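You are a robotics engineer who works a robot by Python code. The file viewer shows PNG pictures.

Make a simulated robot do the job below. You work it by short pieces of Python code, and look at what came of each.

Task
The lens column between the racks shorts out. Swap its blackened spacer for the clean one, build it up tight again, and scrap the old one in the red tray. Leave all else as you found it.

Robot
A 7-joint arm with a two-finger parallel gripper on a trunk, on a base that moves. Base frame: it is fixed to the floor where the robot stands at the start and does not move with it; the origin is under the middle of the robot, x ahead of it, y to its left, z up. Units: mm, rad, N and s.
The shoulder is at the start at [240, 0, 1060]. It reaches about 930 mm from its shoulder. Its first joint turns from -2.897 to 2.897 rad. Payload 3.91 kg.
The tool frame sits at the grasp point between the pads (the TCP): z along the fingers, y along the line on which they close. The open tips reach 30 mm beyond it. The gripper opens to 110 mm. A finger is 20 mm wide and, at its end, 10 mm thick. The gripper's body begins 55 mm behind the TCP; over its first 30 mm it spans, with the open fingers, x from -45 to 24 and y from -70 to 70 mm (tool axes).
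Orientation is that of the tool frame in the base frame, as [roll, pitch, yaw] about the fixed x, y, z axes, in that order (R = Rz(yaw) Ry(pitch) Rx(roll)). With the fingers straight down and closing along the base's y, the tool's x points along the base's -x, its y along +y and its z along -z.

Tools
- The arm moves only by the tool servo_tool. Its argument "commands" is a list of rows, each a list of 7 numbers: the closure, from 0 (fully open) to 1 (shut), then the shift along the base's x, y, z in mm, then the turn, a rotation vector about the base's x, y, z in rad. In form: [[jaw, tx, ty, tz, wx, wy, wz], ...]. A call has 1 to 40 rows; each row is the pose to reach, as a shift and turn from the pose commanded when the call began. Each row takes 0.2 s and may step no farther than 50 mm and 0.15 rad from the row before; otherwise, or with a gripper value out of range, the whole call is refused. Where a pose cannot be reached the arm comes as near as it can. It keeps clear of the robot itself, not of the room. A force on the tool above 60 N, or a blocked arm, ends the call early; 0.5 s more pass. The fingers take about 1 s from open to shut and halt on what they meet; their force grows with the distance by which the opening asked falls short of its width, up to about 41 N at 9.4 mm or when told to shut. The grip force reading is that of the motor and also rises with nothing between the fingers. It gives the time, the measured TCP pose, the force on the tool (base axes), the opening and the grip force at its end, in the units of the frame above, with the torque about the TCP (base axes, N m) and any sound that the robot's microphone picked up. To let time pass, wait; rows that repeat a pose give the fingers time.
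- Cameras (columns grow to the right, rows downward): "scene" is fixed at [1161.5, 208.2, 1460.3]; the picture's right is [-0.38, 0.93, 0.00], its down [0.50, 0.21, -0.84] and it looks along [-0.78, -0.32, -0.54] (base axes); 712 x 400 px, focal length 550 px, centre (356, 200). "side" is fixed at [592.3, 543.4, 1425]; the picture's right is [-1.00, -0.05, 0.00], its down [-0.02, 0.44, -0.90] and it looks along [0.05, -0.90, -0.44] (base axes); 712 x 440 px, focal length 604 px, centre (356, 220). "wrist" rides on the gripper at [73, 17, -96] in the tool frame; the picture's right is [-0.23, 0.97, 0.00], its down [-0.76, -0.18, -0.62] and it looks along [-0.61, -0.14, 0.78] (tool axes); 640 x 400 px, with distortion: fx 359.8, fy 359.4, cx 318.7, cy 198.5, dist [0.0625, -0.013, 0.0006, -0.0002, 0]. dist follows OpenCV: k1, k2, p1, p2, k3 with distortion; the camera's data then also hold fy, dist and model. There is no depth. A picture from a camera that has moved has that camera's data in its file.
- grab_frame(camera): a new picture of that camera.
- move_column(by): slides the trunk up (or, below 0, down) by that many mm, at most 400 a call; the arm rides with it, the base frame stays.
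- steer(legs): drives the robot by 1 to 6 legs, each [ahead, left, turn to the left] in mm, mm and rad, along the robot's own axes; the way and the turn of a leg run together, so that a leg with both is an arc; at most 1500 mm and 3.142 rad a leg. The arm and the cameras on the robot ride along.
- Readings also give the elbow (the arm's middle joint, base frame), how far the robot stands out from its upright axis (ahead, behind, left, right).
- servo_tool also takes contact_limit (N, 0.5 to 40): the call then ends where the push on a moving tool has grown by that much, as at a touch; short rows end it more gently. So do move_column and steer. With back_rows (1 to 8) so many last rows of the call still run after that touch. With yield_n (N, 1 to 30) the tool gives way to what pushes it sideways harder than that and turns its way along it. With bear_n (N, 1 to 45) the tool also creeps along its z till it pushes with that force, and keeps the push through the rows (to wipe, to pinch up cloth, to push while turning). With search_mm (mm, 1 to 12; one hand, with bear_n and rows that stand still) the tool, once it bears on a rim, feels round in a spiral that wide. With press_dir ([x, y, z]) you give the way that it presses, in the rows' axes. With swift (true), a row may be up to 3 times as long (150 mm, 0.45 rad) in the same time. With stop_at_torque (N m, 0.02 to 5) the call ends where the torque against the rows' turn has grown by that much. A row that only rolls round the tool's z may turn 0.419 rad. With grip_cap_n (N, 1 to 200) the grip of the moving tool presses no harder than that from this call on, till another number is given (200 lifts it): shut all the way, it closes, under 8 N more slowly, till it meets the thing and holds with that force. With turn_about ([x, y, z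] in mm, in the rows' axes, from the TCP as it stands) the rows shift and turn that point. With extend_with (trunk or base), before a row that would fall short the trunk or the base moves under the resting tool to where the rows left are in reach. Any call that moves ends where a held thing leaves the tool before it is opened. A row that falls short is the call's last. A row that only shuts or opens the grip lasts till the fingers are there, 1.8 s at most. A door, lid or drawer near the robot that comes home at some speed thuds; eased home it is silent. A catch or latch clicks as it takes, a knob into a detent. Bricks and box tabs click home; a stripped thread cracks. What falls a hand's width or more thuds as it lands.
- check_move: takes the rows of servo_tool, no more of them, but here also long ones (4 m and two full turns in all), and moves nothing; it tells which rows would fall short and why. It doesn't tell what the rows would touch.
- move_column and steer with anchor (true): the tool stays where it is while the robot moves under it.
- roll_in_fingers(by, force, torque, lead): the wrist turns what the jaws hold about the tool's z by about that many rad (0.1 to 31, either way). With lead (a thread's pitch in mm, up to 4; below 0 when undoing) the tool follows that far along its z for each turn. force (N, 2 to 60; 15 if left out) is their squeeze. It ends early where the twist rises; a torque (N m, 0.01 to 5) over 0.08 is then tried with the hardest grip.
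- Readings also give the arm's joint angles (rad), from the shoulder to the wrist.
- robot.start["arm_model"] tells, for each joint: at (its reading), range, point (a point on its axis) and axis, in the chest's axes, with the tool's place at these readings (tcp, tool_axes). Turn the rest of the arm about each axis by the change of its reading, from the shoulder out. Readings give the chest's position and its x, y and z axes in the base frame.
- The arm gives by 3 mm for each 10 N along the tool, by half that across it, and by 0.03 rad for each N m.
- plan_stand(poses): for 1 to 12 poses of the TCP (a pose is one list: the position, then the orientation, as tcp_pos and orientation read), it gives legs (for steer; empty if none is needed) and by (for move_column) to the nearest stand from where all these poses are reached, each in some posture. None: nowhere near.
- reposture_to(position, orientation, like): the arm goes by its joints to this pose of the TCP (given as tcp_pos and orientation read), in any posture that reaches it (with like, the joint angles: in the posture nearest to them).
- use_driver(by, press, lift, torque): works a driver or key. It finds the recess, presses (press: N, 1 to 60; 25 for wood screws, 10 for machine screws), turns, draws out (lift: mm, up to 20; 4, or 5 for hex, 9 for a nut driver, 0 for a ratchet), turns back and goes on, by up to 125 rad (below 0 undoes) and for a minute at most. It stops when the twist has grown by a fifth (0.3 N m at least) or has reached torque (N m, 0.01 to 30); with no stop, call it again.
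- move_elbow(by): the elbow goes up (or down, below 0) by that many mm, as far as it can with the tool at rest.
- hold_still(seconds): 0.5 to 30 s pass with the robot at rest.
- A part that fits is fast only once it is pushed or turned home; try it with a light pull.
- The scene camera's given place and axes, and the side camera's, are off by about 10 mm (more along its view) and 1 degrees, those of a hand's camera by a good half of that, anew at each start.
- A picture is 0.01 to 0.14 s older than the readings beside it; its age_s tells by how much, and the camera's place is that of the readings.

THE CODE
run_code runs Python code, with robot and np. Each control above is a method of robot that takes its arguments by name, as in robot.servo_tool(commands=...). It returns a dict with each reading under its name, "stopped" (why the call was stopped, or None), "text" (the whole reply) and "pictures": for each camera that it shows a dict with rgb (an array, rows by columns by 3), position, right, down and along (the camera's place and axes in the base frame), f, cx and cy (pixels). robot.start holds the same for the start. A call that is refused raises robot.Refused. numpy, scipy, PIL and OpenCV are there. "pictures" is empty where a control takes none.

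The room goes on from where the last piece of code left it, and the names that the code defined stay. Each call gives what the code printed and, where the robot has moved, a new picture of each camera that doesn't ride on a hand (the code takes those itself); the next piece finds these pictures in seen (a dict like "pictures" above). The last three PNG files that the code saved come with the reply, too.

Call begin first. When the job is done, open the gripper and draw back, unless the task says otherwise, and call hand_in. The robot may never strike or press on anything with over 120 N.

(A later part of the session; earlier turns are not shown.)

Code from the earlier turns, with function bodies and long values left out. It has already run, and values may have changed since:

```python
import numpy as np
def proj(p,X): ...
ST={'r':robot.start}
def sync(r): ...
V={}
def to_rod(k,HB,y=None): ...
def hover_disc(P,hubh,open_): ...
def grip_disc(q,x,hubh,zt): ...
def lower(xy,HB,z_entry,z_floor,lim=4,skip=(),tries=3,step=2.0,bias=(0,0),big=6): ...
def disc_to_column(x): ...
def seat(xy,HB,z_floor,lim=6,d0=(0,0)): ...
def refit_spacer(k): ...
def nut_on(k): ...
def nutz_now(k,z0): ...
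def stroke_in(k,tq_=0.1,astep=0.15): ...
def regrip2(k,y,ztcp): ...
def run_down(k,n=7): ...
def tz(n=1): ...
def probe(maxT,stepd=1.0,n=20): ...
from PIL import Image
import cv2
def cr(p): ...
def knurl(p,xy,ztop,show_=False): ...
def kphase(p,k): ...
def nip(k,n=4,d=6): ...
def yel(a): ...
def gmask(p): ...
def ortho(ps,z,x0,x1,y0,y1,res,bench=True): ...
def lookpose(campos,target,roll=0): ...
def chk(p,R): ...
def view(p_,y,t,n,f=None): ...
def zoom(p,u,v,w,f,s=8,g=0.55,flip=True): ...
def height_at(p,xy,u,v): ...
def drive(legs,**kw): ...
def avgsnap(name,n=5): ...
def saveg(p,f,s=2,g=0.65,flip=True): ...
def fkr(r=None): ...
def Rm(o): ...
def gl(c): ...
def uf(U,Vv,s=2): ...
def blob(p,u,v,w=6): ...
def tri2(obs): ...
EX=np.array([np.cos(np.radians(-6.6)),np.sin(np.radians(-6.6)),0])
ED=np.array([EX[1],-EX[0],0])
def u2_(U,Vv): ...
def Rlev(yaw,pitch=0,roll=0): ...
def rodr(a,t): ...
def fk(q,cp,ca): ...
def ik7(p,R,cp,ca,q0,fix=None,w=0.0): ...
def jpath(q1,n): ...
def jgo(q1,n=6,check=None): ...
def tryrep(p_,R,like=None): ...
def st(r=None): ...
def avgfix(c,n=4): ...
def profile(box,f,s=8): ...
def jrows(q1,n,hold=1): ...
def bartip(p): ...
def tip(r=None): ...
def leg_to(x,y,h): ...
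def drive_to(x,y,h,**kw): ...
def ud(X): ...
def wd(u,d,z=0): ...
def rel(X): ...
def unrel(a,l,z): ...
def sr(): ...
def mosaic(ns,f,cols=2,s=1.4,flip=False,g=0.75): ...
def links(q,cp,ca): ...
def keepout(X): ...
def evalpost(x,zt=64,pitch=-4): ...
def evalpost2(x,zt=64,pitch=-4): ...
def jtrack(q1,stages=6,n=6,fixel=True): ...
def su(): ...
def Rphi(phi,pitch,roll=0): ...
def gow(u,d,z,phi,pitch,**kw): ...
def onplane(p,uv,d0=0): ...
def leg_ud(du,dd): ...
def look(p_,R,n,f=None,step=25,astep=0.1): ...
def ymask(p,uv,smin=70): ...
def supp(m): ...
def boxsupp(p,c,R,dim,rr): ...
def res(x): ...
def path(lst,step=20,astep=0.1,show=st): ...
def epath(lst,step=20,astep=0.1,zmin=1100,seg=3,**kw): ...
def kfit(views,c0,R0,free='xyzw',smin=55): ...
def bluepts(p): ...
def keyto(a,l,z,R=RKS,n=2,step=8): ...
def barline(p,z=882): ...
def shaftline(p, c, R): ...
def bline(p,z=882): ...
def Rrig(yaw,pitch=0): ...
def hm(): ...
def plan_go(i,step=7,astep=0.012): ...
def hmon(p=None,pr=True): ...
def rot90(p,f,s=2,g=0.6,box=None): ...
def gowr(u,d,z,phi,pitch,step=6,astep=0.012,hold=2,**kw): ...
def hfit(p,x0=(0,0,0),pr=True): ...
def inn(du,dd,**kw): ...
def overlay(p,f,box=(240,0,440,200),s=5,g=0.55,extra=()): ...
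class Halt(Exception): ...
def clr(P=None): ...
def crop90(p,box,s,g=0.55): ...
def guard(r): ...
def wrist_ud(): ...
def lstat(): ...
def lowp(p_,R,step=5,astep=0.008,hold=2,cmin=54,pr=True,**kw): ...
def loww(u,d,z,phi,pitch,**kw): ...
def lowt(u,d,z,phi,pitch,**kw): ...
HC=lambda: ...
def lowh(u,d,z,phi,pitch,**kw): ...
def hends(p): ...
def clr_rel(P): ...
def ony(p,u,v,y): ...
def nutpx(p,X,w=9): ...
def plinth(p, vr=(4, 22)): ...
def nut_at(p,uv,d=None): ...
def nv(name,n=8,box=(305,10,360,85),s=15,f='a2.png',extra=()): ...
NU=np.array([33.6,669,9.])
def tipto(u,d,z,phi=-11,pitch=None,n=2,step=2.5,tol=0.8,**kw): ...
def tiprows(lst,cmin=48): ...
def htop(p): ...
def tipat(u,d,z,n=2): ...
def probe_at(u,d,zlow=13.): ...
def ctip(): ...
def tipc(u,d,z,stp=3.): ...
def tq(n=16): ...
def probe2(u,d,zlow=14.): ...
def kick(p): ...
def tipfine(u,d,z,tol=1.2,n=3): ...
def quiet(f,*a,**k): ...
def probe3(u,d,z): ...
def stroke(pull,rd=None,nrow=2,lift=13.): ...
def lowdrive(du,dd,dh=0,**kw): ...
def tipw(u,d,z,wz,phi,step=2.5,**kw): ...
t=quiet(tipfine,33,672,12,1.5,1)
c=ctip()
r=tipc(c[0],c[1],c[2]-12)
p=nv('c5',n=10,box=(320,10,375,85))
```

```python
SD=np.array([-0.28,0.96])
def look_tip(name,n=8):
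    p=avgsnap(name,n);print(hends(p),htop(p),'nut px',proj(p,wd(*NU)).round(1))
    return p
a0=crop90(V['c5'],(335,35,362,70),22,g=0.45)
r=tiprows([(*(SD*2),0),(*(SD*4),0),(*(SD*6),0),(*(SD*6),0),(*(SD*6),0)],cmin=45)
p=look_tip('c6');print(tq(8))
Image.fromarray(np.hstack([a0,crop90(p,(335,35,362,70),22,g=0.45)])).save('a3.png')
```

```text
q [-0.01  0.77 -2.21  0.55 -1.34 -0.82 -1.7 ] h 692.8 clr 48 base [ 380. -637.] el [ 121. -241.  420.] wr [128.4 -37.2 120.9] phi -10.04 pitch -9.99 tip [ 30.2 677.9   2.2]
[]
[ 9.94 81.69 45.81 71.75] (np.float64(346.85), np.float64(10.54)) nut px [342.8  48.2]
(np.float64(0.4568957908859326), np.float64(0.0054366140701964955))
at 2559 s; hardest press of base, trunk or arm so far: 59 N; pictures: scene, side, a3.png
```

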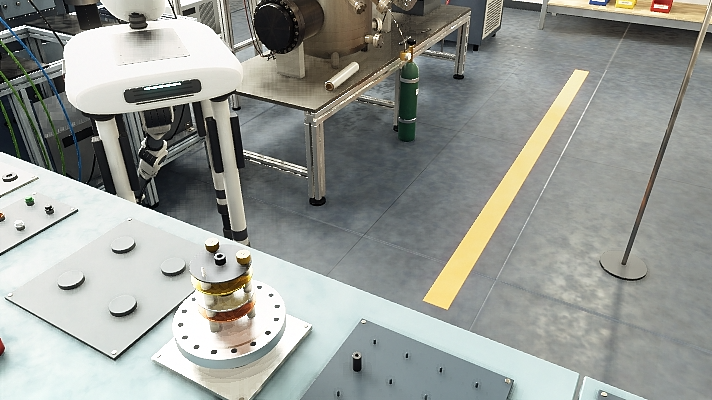

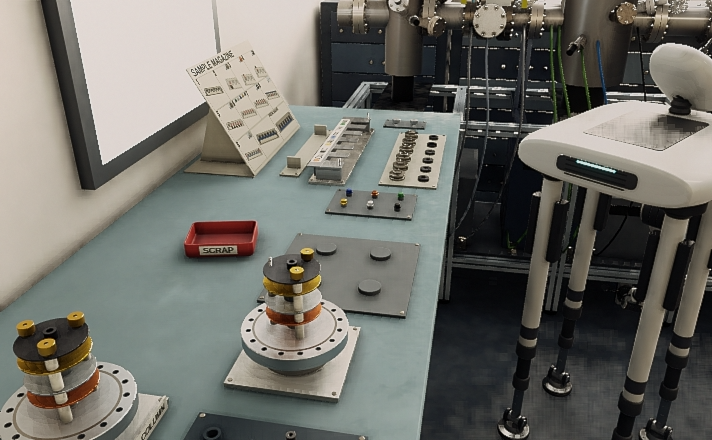

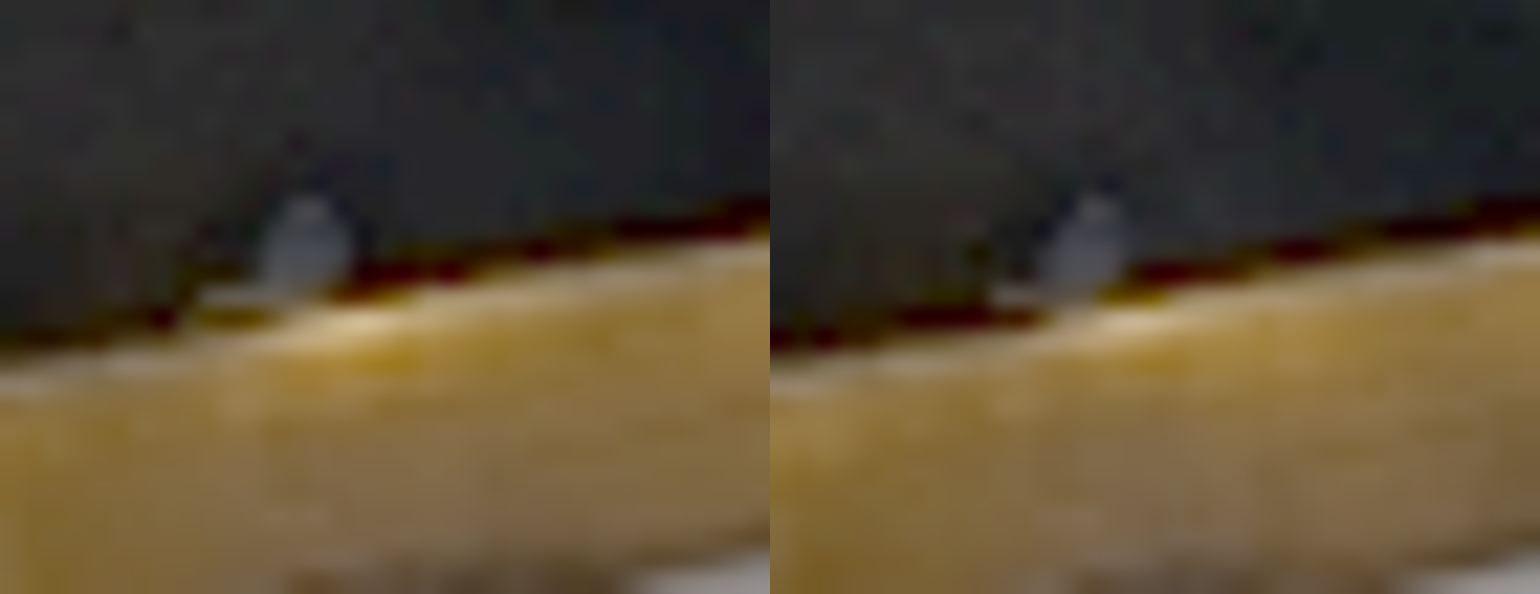

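```python
a0=crop90(V['c6'],(335,35,362,70),22,g=0.45)
PD=np.array([0.38,-0.925])
r=tiprows([(*(PD*3*i),0) for i in (1,2,3,4,4,4)],cmin=45)
p=look_tip('c7');print(tq(8))
Image.fromarray(np.hstack([a0,crop90(p,(335,35,362,70),22,g=0.45)])).save('a3.png')
```

```text
q [ 0.06  0.78 -2.23  0.64 -1.33 -0.83 -1.76] h 692.8 clr 50 base [ 380. -637.] el [ 107. -248.  421.] wr [131.7 -48.  120.8] phi -10.06 pitch -9.97 tip [ 33.3 667.1   2.4]
[]
[10.36 81.51 45.94 71.16] (np.float64(346.74), np.float64(10.44)) nut px [343.   48.6]
(np.float64(0.4471926717031925), np.float64(0.006944378372524084))
at 2564 s; hardest press of base, trunk or arm so far: 59 N; pictures: scene, side, a3.png
```

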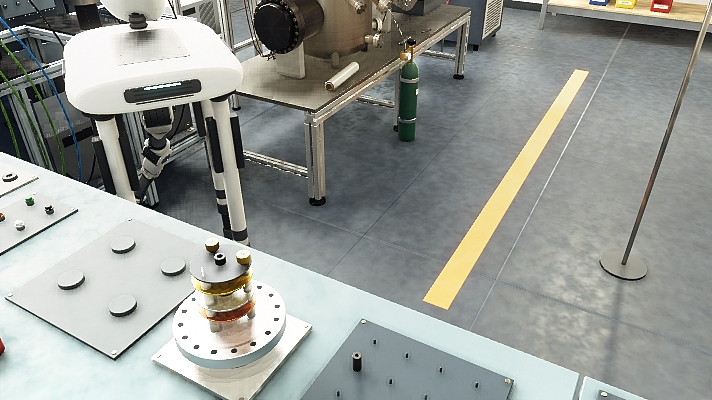

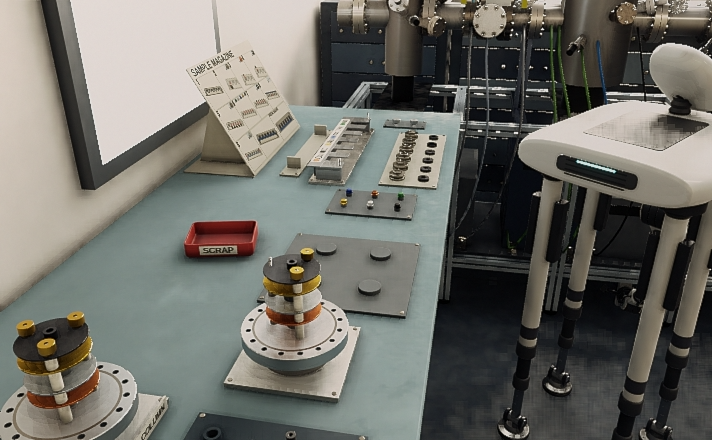

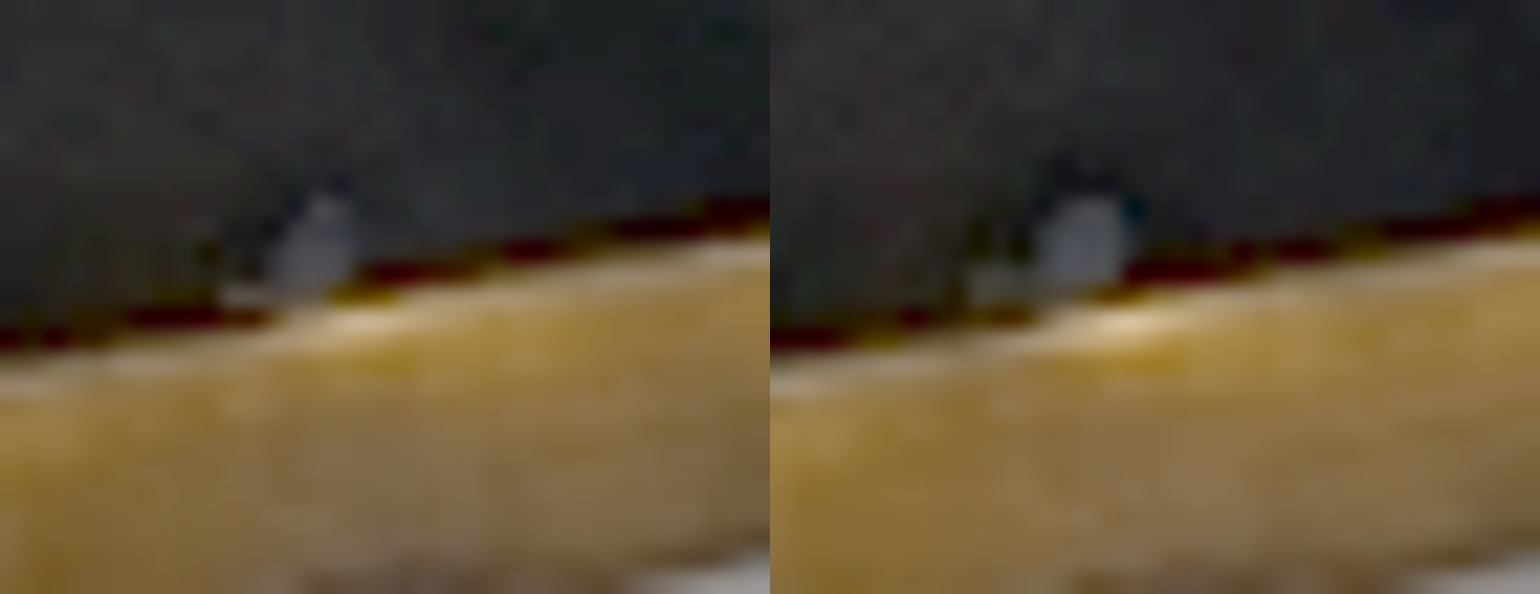

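```python
r=tiprows([(0.3*i,-0.6*i,5.5*i) for i in (1,2,3,4,5,6,6,6)],cmin=45)
p=look_tip('c8',10)
def ncrop(p,X=None,hw=(14,16),s=22,g=0.45):
    uv=proj(p,wd(*(NU if X is None else X)));M=np.array([[s,0,-(uv[0]-hw[0])*s],[0,s,-(uv[1]-hw[1])*s]],float)
    a=(255*(p['rgb'].astype(float)/255)**g).astype(np.uint8);b=cv2.warpAffine(a,M,(2*hw[0]*s,2*hw[1]*s),flags=cv2.INTER_CUBIC)
    cv2.drawMarker(b,(hw[0]*s,hw[1]*s),(255,0,0),cv2.MARKER_CROSS,15,1);return np.rot90(b)
Image.fromarray(np.hstack([ncrop(V['c1']),ncrop(p)])).save('a3.png')
```

```text
q [ 0.1   0.78 -2.24  0.71 -1.34 -0.88 -1.8 ] h 692.8 clr 51 base [ 380. -637.] el [  97. -254.  422.] wr [135.9 -55.9 120.9] phi -10.03 pitch -7.53 tip [ 37.  663.6  33.6]
[]
[11.02 81.59 46.3  70.57] (np.float64(345.44), np.float64(10.65)) nut px [326.6  53.1]
at 2566 s; hardest press of base, trunk or arm so far: 59 N; pictures: scene, side, a3.png
```

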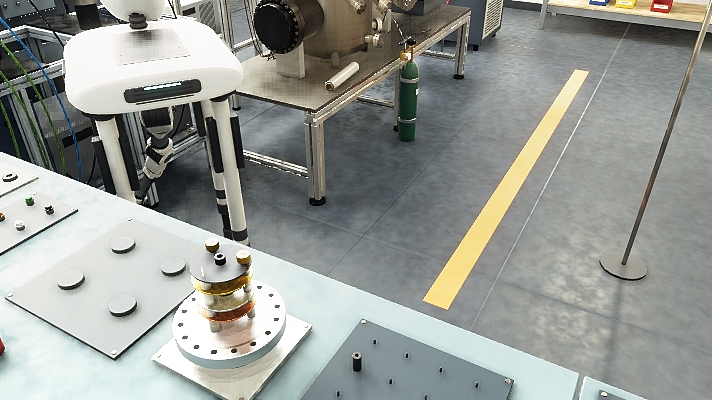

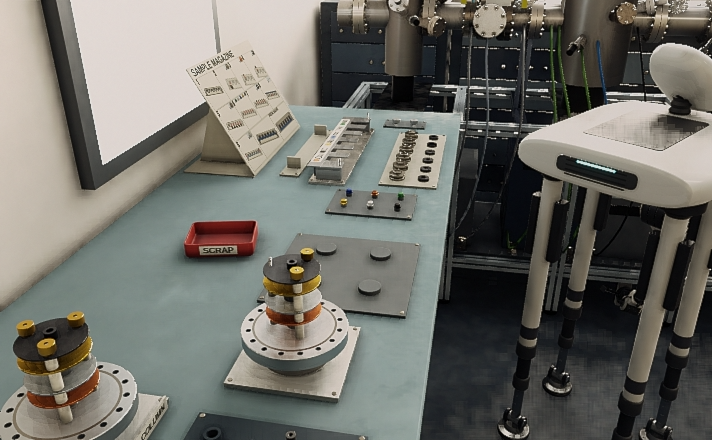

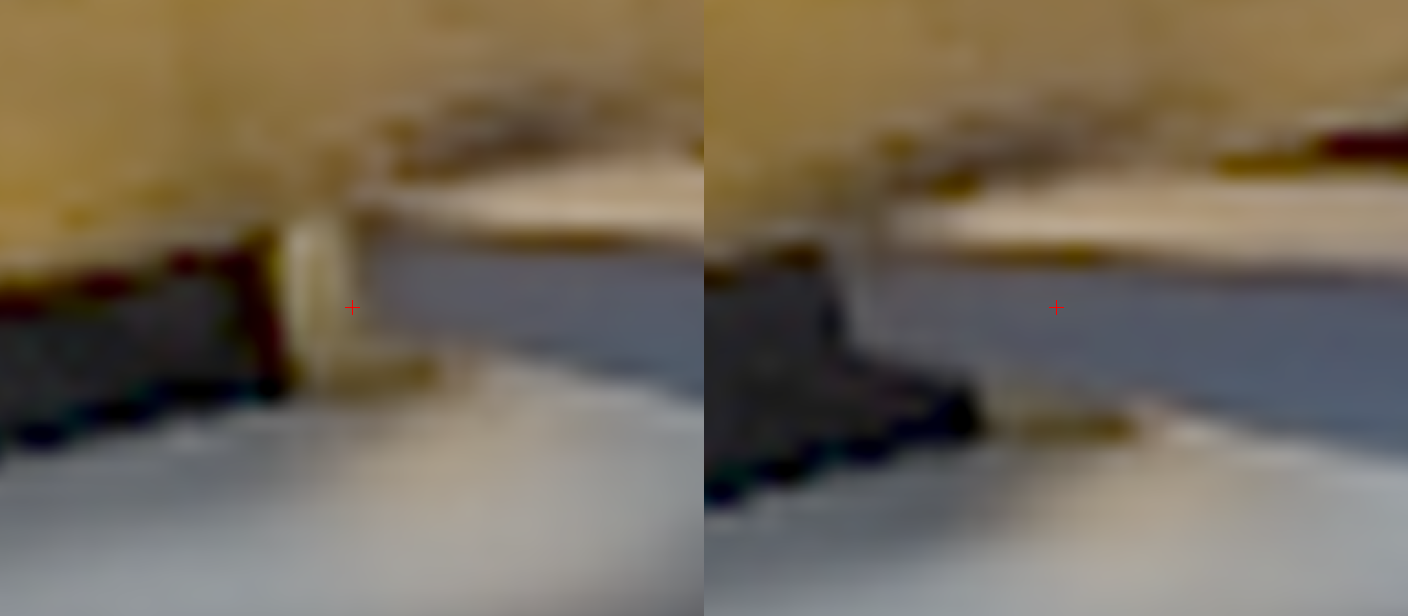

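```python
t=quiet(tipfine,33.5,679,30,1.5,2);print(t,'clr',clr())
c=ctip();r=tipc(c[0],c[1]+1,2)
p=look_tip('c9');print(tq(8))
def tcrop(p): return crop90(p,(335,33,362,68),22,g=0.45)
Image.fromarray(np.hstack([tcrop(V['c7']),tcrop(p)])).save('a3.png')
```

```text
[ 31.75268673 678.24546958  29.36920321] clr 47.95978025426935
q [-0.03  0.76 -2.2   0.54 -1.34 -0.82 -1.69] h 692.7 clr 47 base [ 380. -637.] el [ 126. -240.  418.] wr [131.7 -36.  120. ] phi -10.20 pitch -9.78 tip [ 31.4 679.3   4.1]
[]
[11.65 82.12 46.89 70.47] (np.float64(345.58), np.float64(10.56)) nut px [340.6  50.4]
(np.float64(0.4853819338473344), np.float64(0.0064362679617725625))
at 2575 s; hardest press of base, trunk or arm so far: 59 N; pictures: scene, side, a3.png
```

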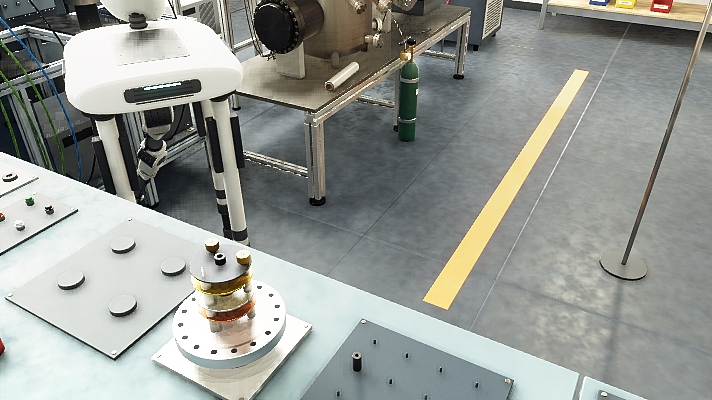

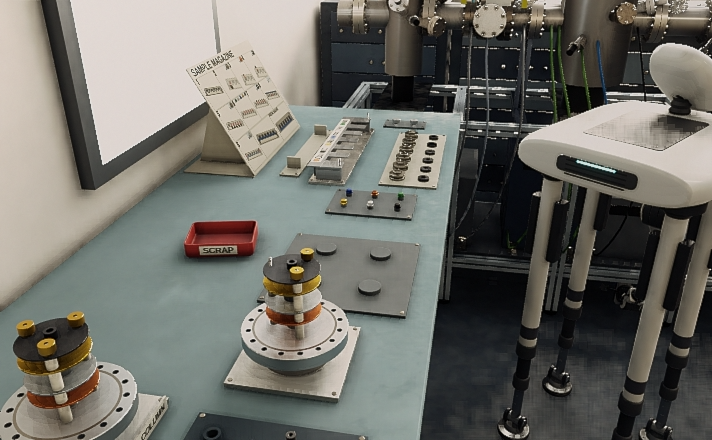

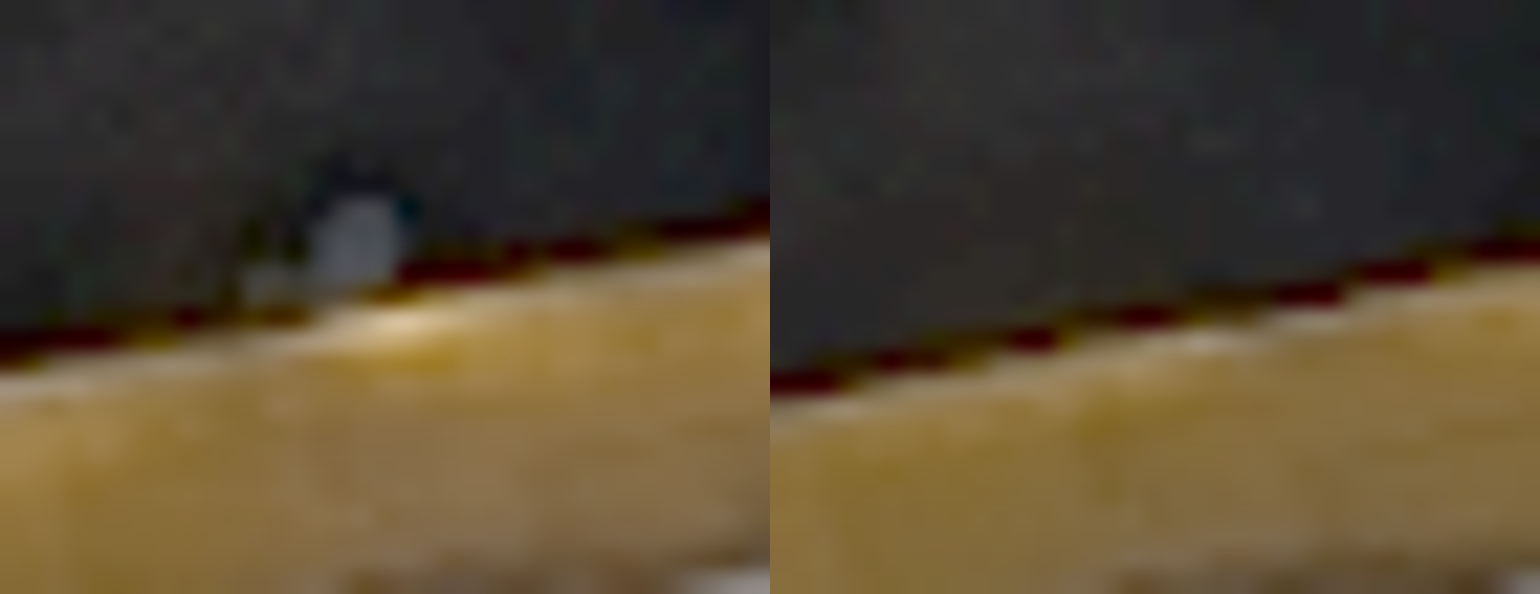

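```python
r=tiprows([(0,-0.3*i,5.0*i) for i in (1,2,3,4,5,6)]+[(0,-10,32),(0,-20,34),(0,-30,36),(0,-38,44),(0,-40,52),(0,-40,58),(0,-40,58),(0,-40,58)],cmin=45)
p=look_tip('c10',10)
Image.fromarray(np.hstack([ncrop(V['c1'],s=16,hw=(20,25)),ncrop(p,s=16,hw=(20,25))])).save('a3.png')
overlay(p,'a1.png',box=(260,0,400,130),s=8,extra=[(wd(*NU),(255,0,0)),(tip(),(0,255,255))])
```

```text
q [ 0.25  0.77 -2.24  0.84 -1.43 -0.92 -1.88] h 692.9 clr 46 base [ 380. -637.] el [  74. -280.  418.] wr [134.3 -82.8 120.4] phi -10.24 pitch -5.28 tip [ 32.2 639.2  61.7]
[]
[11.76 82.43 47.1  70.67] (np.float64(345.31), np.float64(10.7)) nut px [310.   50.4]
at 2578 s; hardest press of base, trunk or arm so far: 59 N; pictures: scene, side, a3.png, a1.png
```

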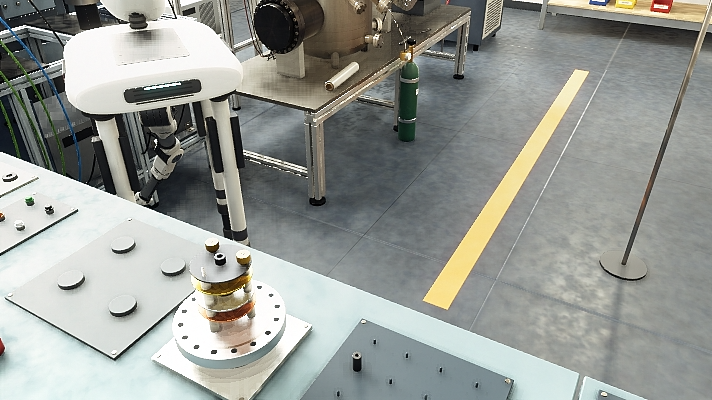

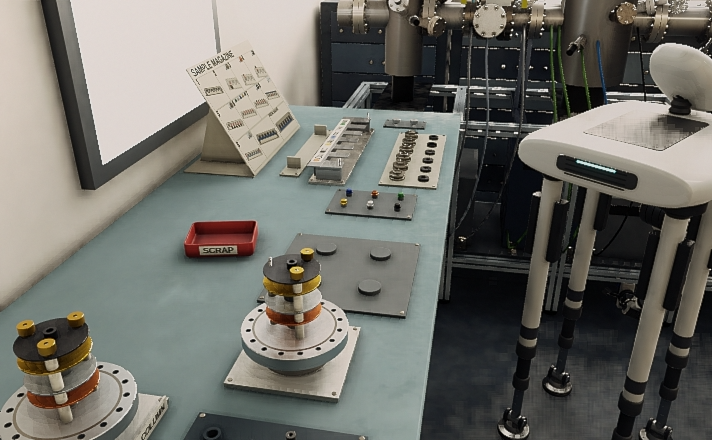

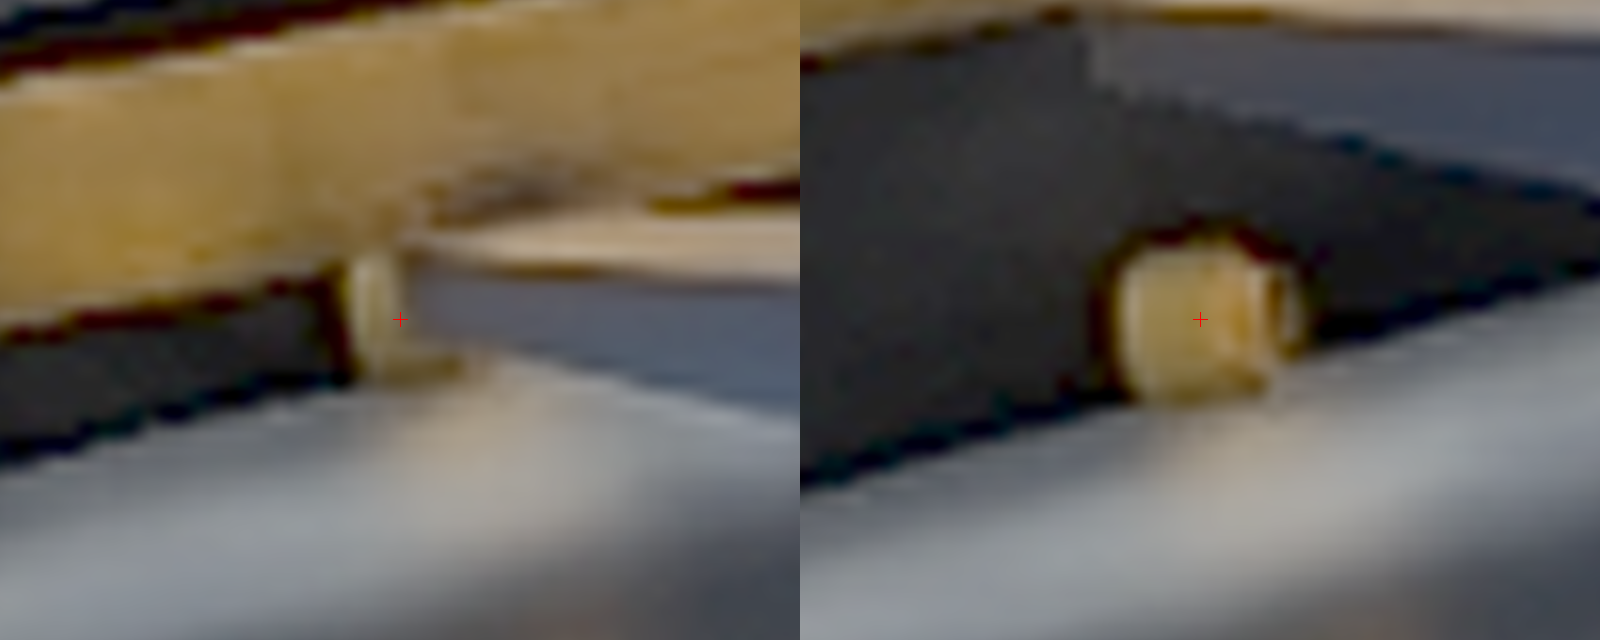

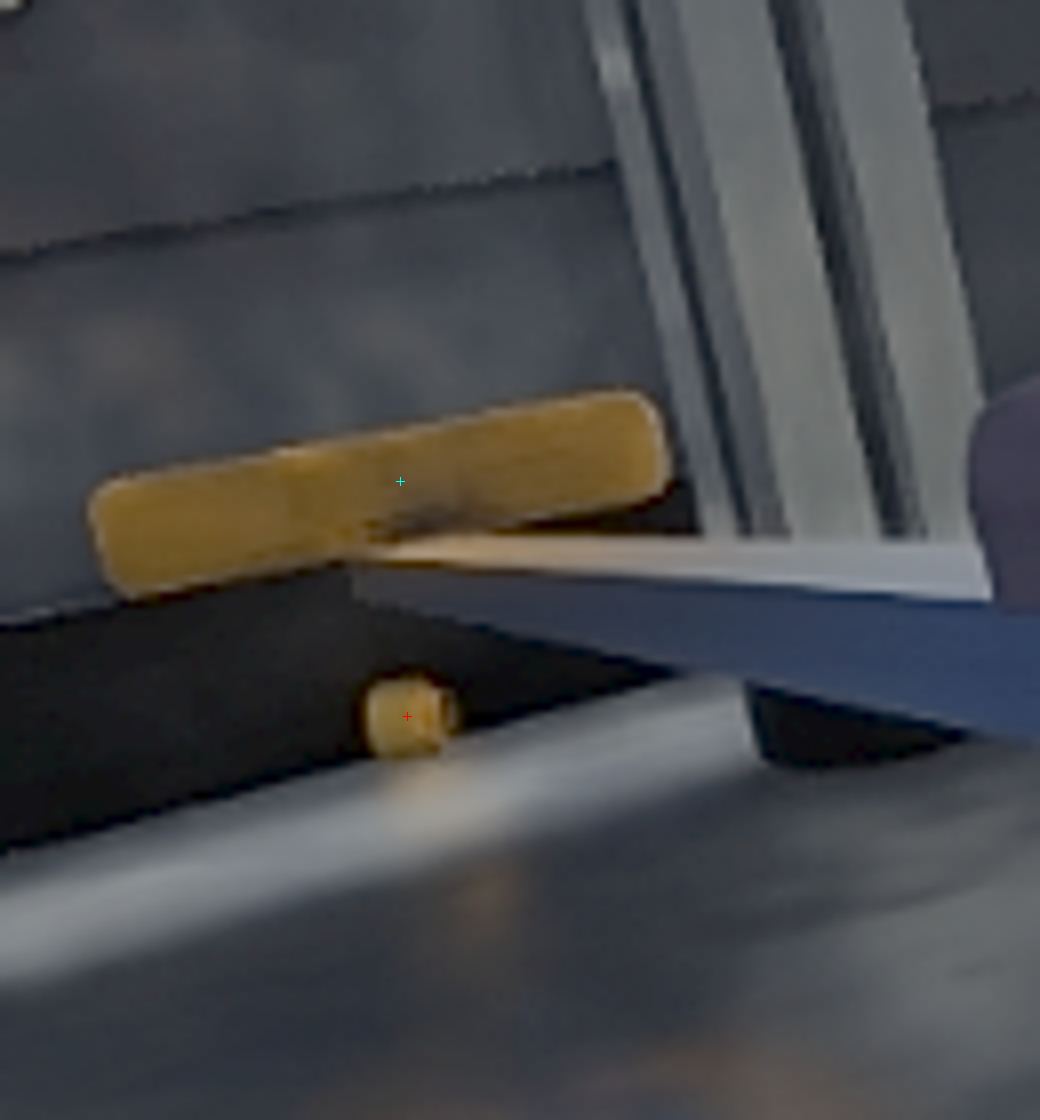

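```python
r=robot.move_elbow(by=18);ST['r']=r;guard(r);sync(r);lstat()
quiet(tipc,37,645,30)
t=quiet(tipfine,37.5,678,29,1.5,3);print(t,'clr',clr())
c=ctip();r=tipc(c[0],c[1]+1,0)
p=look_tip('c11');print(tq(8))
Image.fromarray(np.hstack([tcrop(V['c7']),tcrop(p)])).save('a3.png')
```

```text
q [ 0.24  0.78 -2.26  0.84 -1.4  -0.92 -1.88] h 692.9 clr 48 base [ 380. -637.] el [  73. -277.  420.] wr [134.5 -82.8 120.4] phi -10.25 pitch -5.27 tip [ 32.2 639.2  61.8]
[ 37.50916537 677.86418805  28.6606623 ] clr 45.46178837623225
Traceback (most recent call last):
  File "code287", line 4, in <module>
    c=ctip();r=tipc(c[0],c[1]+1,0)
               ~~~~^^^^^^^^^^^^^^^
  File "code266", line 5, in tipc
    return tiprows([tuple(e*(i+1)/k) for i in range(k)]+[tuple(e)]*2,cmin=46)
  File "code261", line 8, in tiprows
    if clr(P)<cmin: raise Halt('clearance %.0f'%clr(P))
                    ^^^^^^^^^^^^^^^^^^^^^^^^^^^^^^^^^^^
Halt: clearance 46
at 2585 s; hardest press of base, trunk or arm so far: 59 N; pictures: scene, side
```

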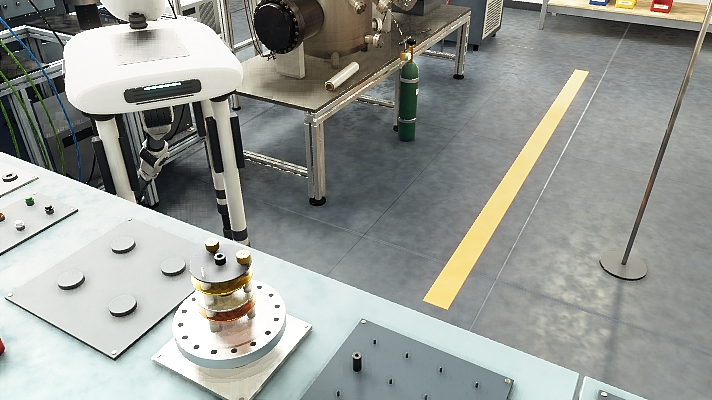

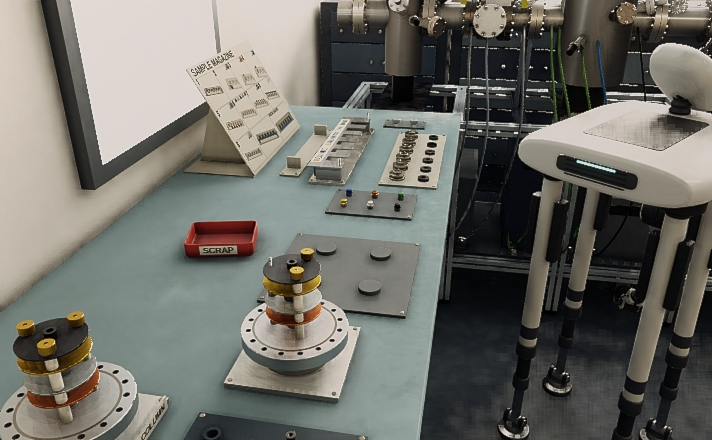

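```python
r=robot.move_elbow(by=30);ST['r']=r;guard(r);sync(r);lstat();print(r['text'])
p=look_tip('c11',4)
```

```text
q [ 0.02  0.75 -2.16  0.59 -1.38 -0.85 -1.74] h 692.9 clr 45 base [ 380. -637.] el [ 120. -246.  417.] wr [138.7 -41.  119.1] phi -10.29 pitch -7.71 tip [ 36.6 677.7  29.4]
clock: 2586.5
tcp_pos: [-363.5, -1665.3, 92.1]
orientation: [1.703, -0.025, -0.107]
contact_force: [-0.4, -0.3, -1.0]
ft_torque: [0.46, -0.12, -0.02]
opening: 7.9
gripper_force: 41.2
joint angles: [0.016, 0.754, -2.161, 0.586, -1.384, -0.85, -1.738]
elbow: [-337.9, -1254.6, 414.1]
trunk travel left (down, up): [-208.0, 475.0]
robot x, y, heading: [-34.4, -898.5, -2.331]
stands out: [816.0, 340.0, 340.0, 340.0]
chest position: [-127.5, -998.5, 692.9]
chest axes: [[-0.6887, -0.7251, -0.0002], [0.7251, -0.6887, -0.0001], [-0.0001, -0.0002, 1.0]]
hardest press of base, trunk or arm so far: 59 N
stops so far: 12
[11.63 82.2  46.91 70.57] (np.float64(345.43), np.float64(10.92)) nut px [325.2  56.9]
at 2587 s; hardest press of base, trunk or arm so far: 59 N; pictures: scene, side
```

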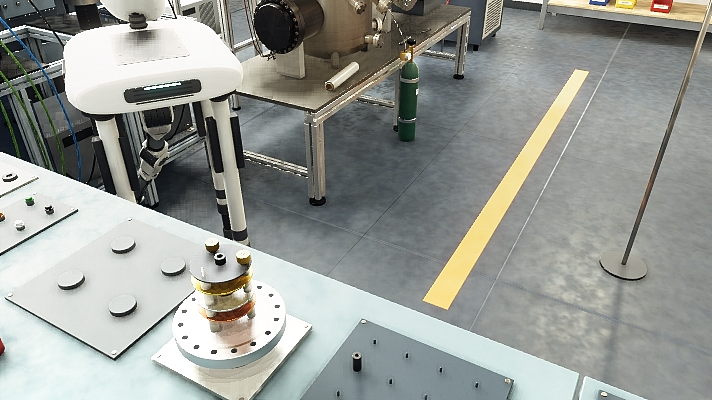

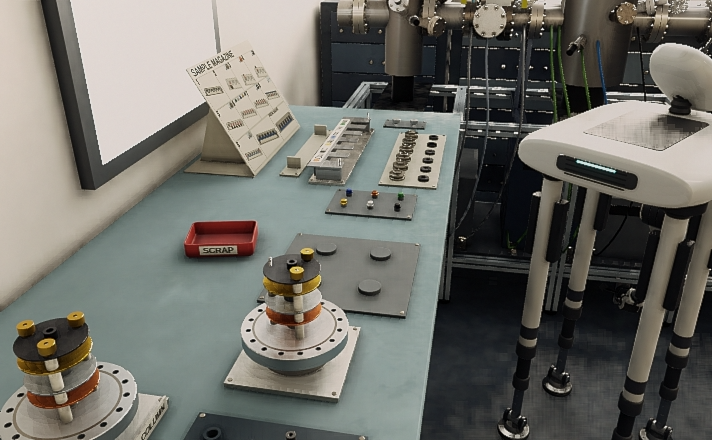

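```python
r=ST['r'];off=np.array(r['tcp_pos'])-fkr()[2];q=np.array(r['joint angles']);R=Rm(r['orientation']);p0=np.array(r['tcp_pos'])
for nm,dv,dc in [('0',np.zeros(3),0),('u+10',10*EX,0),('d+10',10*ED,0),('z+5',np.array([0,0,5.]),0),('trunk-20',np.zeros(3),-20),('trunk+10',np.zeros(3),10)]:
    qq,e,P=ik7(p0+dv-off,R,np.array(r['chest position'])+[0,0,dc],r['chest axes'],q,w=5.);print(nm,round(clr(P),1),round(e,1),qq.round(2),ud(P[3]).round(0))
```

```text
0 45.4 0.0 [ 0.02  0.75 -2.16  0.58 -1.38 -0.85 -1.74] [ 120. -246.  417.]
u+10 44.7 0.0 [ 0.01  0.75 -2.15  0.6  -1.37 -0.85 -1.77] [ 121. -246.  416.]
d+10 43.5 0.1 [-0.06  0.75 -2.14  0.49 -1.38 -0.84 -1.68] [ 136. -239.  416.]
z+5 48.4 0.0 [ 0.05  0.77 -2.17  0.64 -1.38 -0.85 -1.77] [ 110. -248.  420.]
trunk-20 42.3 0.1 [ 0.13  0.8  -2.18  0.77 -1.35 -0.83 -1.86] [  88. -252.  408.]
trunk+10 43.7 0.2 [-0.08  0.72 -2.15  0.45 -1.39 -0.86 -1.65] [ 144. -243.  420.]
at 2587 s; hardest press of base, trunk or arm so far: 59 N; pictures: none, as the robot has not moved
```

```python
r=quiet(tipw,38,662,31,124,-10.1);lstat()
r=robot.move_elbow(by=25);ST['r']=r;guard(r);sync(r);lstat()
p=look_tip('c11',4)
```

```text
q [ 0.13  0.77 -2.2   0.74 -1.38 -0.86 -1.83] h 692.9 clr 49 base [ 380. -637.] el [  93. -259.  420.] wr [139.  -56.3 123.7] phi -10.12 pitch -7.92 tip [ 39.  662.4  31.2]
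q [ 0.13  0.77 -2.2   0.74 -1.38 -0.86 -1.83] h 692.9 clr 49 base [ 380. -637.] el [  93. -259.  420.] wr [139.1 -56.4 123.6] phi -10.12 pitch -7.92 tip [ 39.1 662.3  31.1]
[11.52 82.38 46.95 70.86] (np.float64(345.49), np.float64(10.75)) nut px [327.2  54. ]
at 2590 s; hardest press of base, trunk or arm so far: 59 N; pictures: scene, side
```

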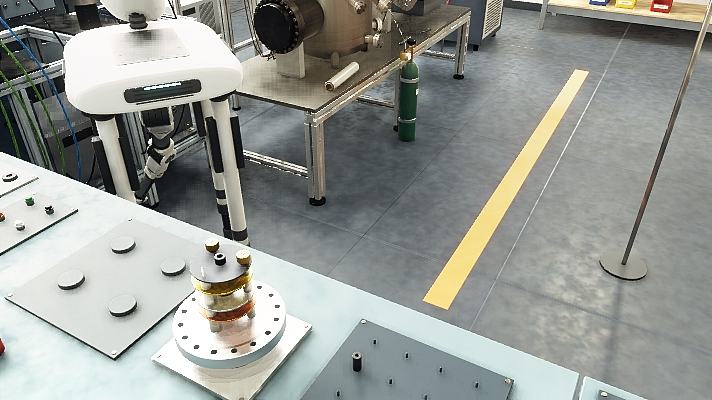

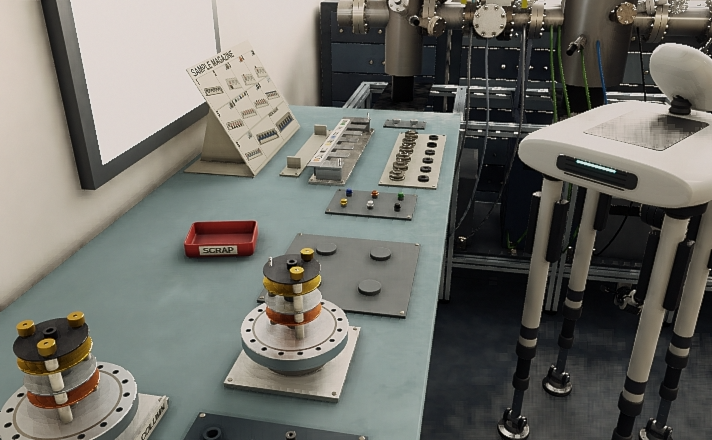

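```python
def tipc(u,d,z,stp=3.):
    e=np.array([u,d,z])-ctip();k=max(2,int(np.ceil(np.abs(e).max()/stp)))
    return tiprows([tuple(e*(i+1)/k) for i in range(k)]+[tuple(e)]*2,cmin=44.5)
t=quiet(tipfine,37.5,677.5,29,1.5,2);print(t,'clr',clr())
c=ctip();r=tipc(c[0],c[1]+1,-2)
p=look_tip('c11');print(tq(8))
Image.fromarray(np.hstack([tcrop(V['c7']),tcrop(p)])).save('a3.png')
```

```text
[ 38.18050662 677.1680295   26.87813401] clr 49.01712869104108
q [ 0.02  0.77 -2.16  0.59 -1.37 -0.79 -1.74] h 692.9 clr 48 base [ 380. -637.] el [ 118. -244.  420.] wr [136.7 -35.6 125.2] phi -10.02 pitch -10.52 tip [ 38.8 678.5   0.1]
[]
[11.26 81.83 46.55 70.57] (np.float64(346.6), np.float64(10.48)) nut px [344.2  53.7]
(np.float64(0.4316073763668843), np.float64(0.007281703514100938))
at 2599 s; hardest press of base, trunk or arm so far: 59 N; pictures: scene, side, a3.png
```

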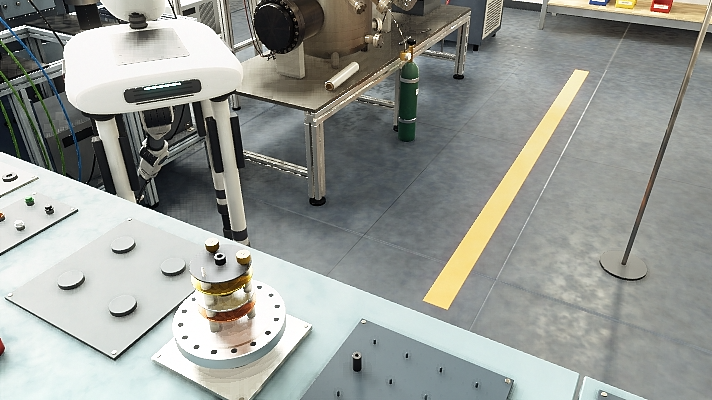

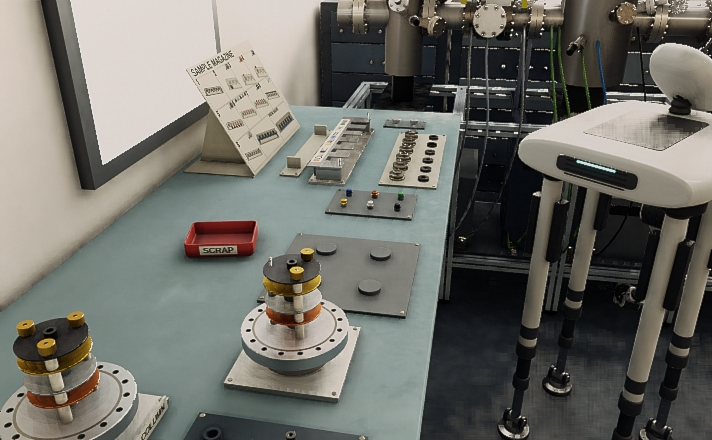

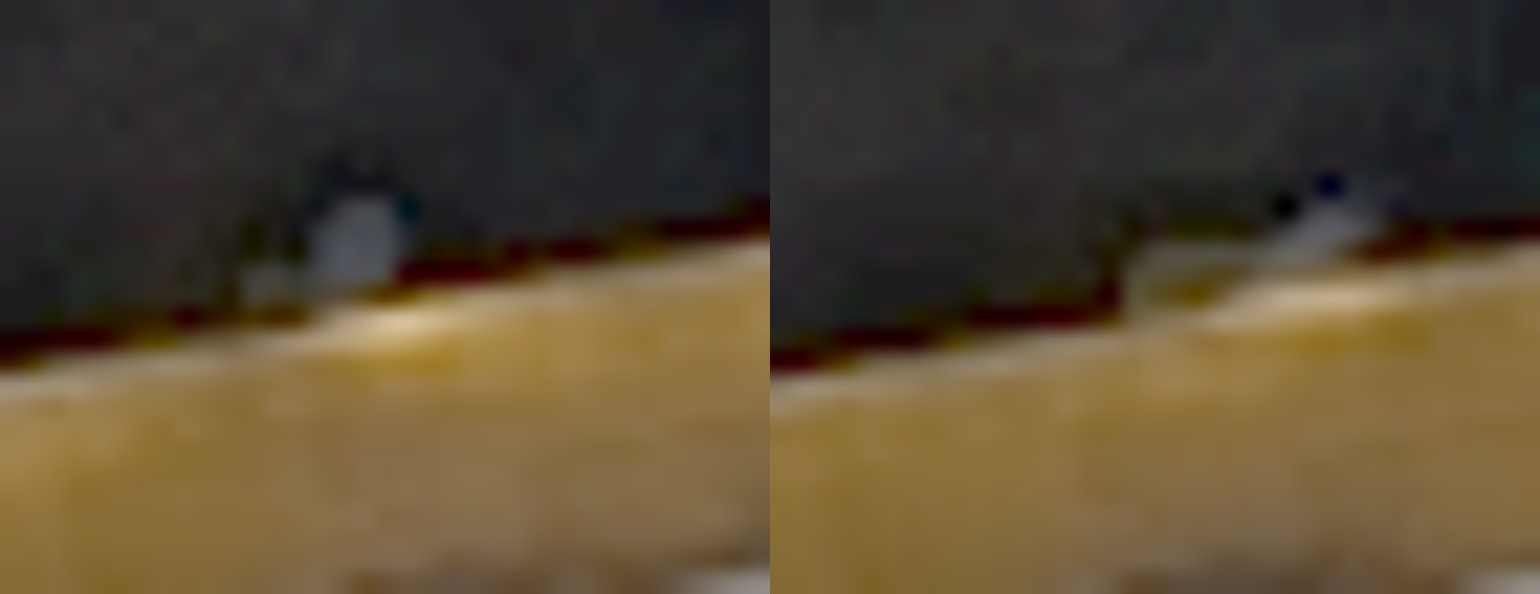

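```python
RD=np.array([0.53,-0.848])
def tcrop(p): return crop90(p,(333,36,362,71),22,g=0.45)
r=tiprows([(*(RD*22/6*i),0) for i in (1,2,3,4,5,6,6,6)],cmin=44.5)
p=look_tip('c12');print(tq(8))
Image.fromarray(np.hstack([tcrop(V['c11']),tcrop(p)])).save('a3.png')
```

```text
q [ 0.12  0.76 -2.18  0.74 -1.36 -0.81 -1.86] h 692.9 clr 48 base [ 380. -637.] el [  98. -257.  419.] wr [148.5 -53.5 124.1] phi -10.02 pitch -10.52 tip [ 50.6 660.5  -1. ]
[]
[13.19 81.89 47.54 68.7 ] (np.float64(346.17), np.float64(11.68)) nut px [348.8  58. ]
(np.float64(0.44657483286684396), np.float64(0.0063001370889151495))
at 2605 s; hardest press of base, trunk or arm so far: 59 N; pictures: scene, side, a3.png
```

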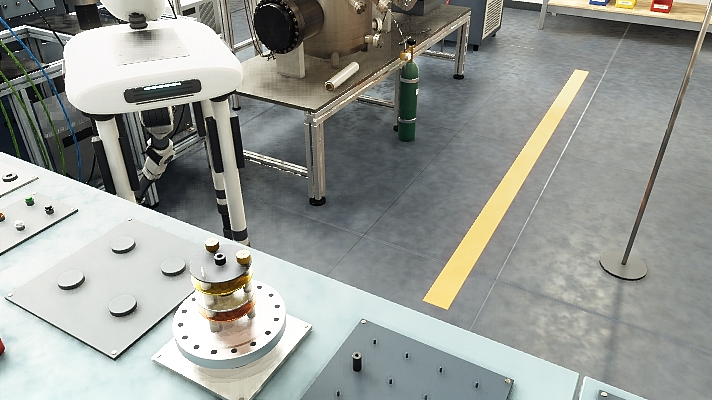

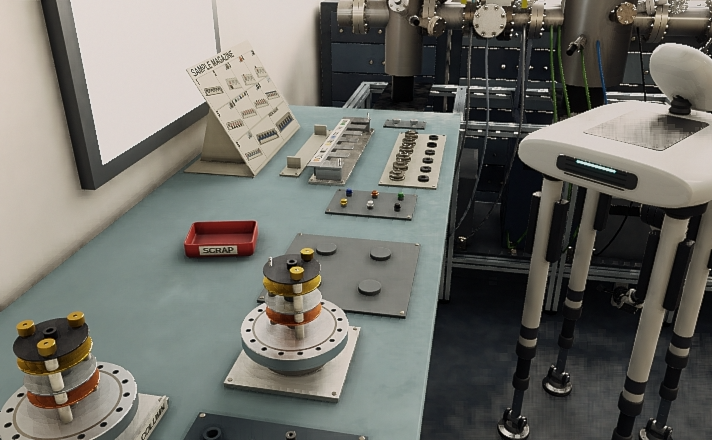

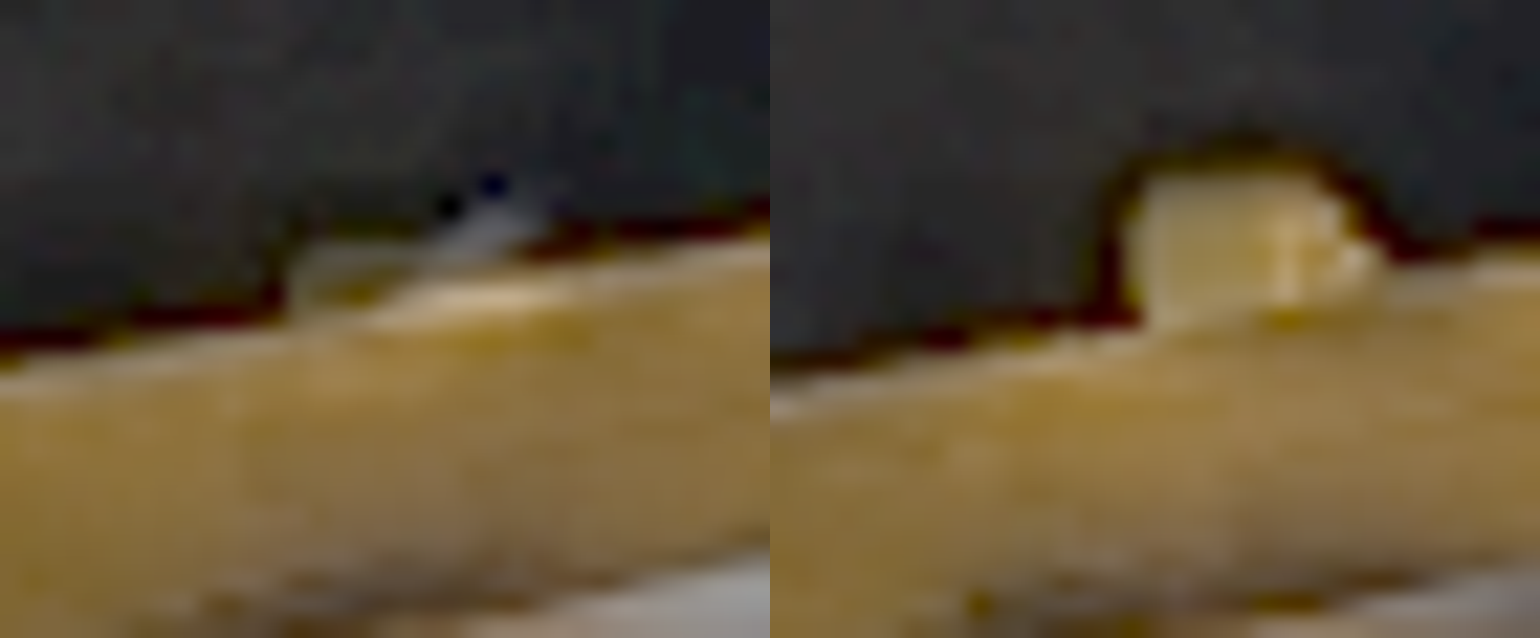

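```python
Image.fromarray(np.vstack([crop90(V[k],(322,2,362,95),14,g=0.5) for k in('c11','c12')])).save('a3.png')
for k in('c1','c3','c5','c7','c9','c11','c12'):
    try: print(k,end=' ');hfit(V[k])
    except Exception as e: print(e)
```

```text
c1 handle offset left -2.36 up -0.27 fwd 0.5  res 0.73
c3 handle offset left 2.13 up 2.01 fwd 4.1  res 0.34
c5 handle offset left 1.86 up 4.19 fwd 4.8  res 0.29
c7 handle offset left 2.39 up 1.10 fwd -0.9  res 0.82
c9 handle offset left 1.21 up 1.40 fwd 5.8  res 0.27
c11 handle offset left 0.98 up 0.98 fwd 1.1  res 0.62
c12 handle offset left 0.42 up 0.30 fwd 13.2  res 0.56
at 2605 s; hardest press of base, trunk or arm so far: 59 N; pictures: a3.png
```

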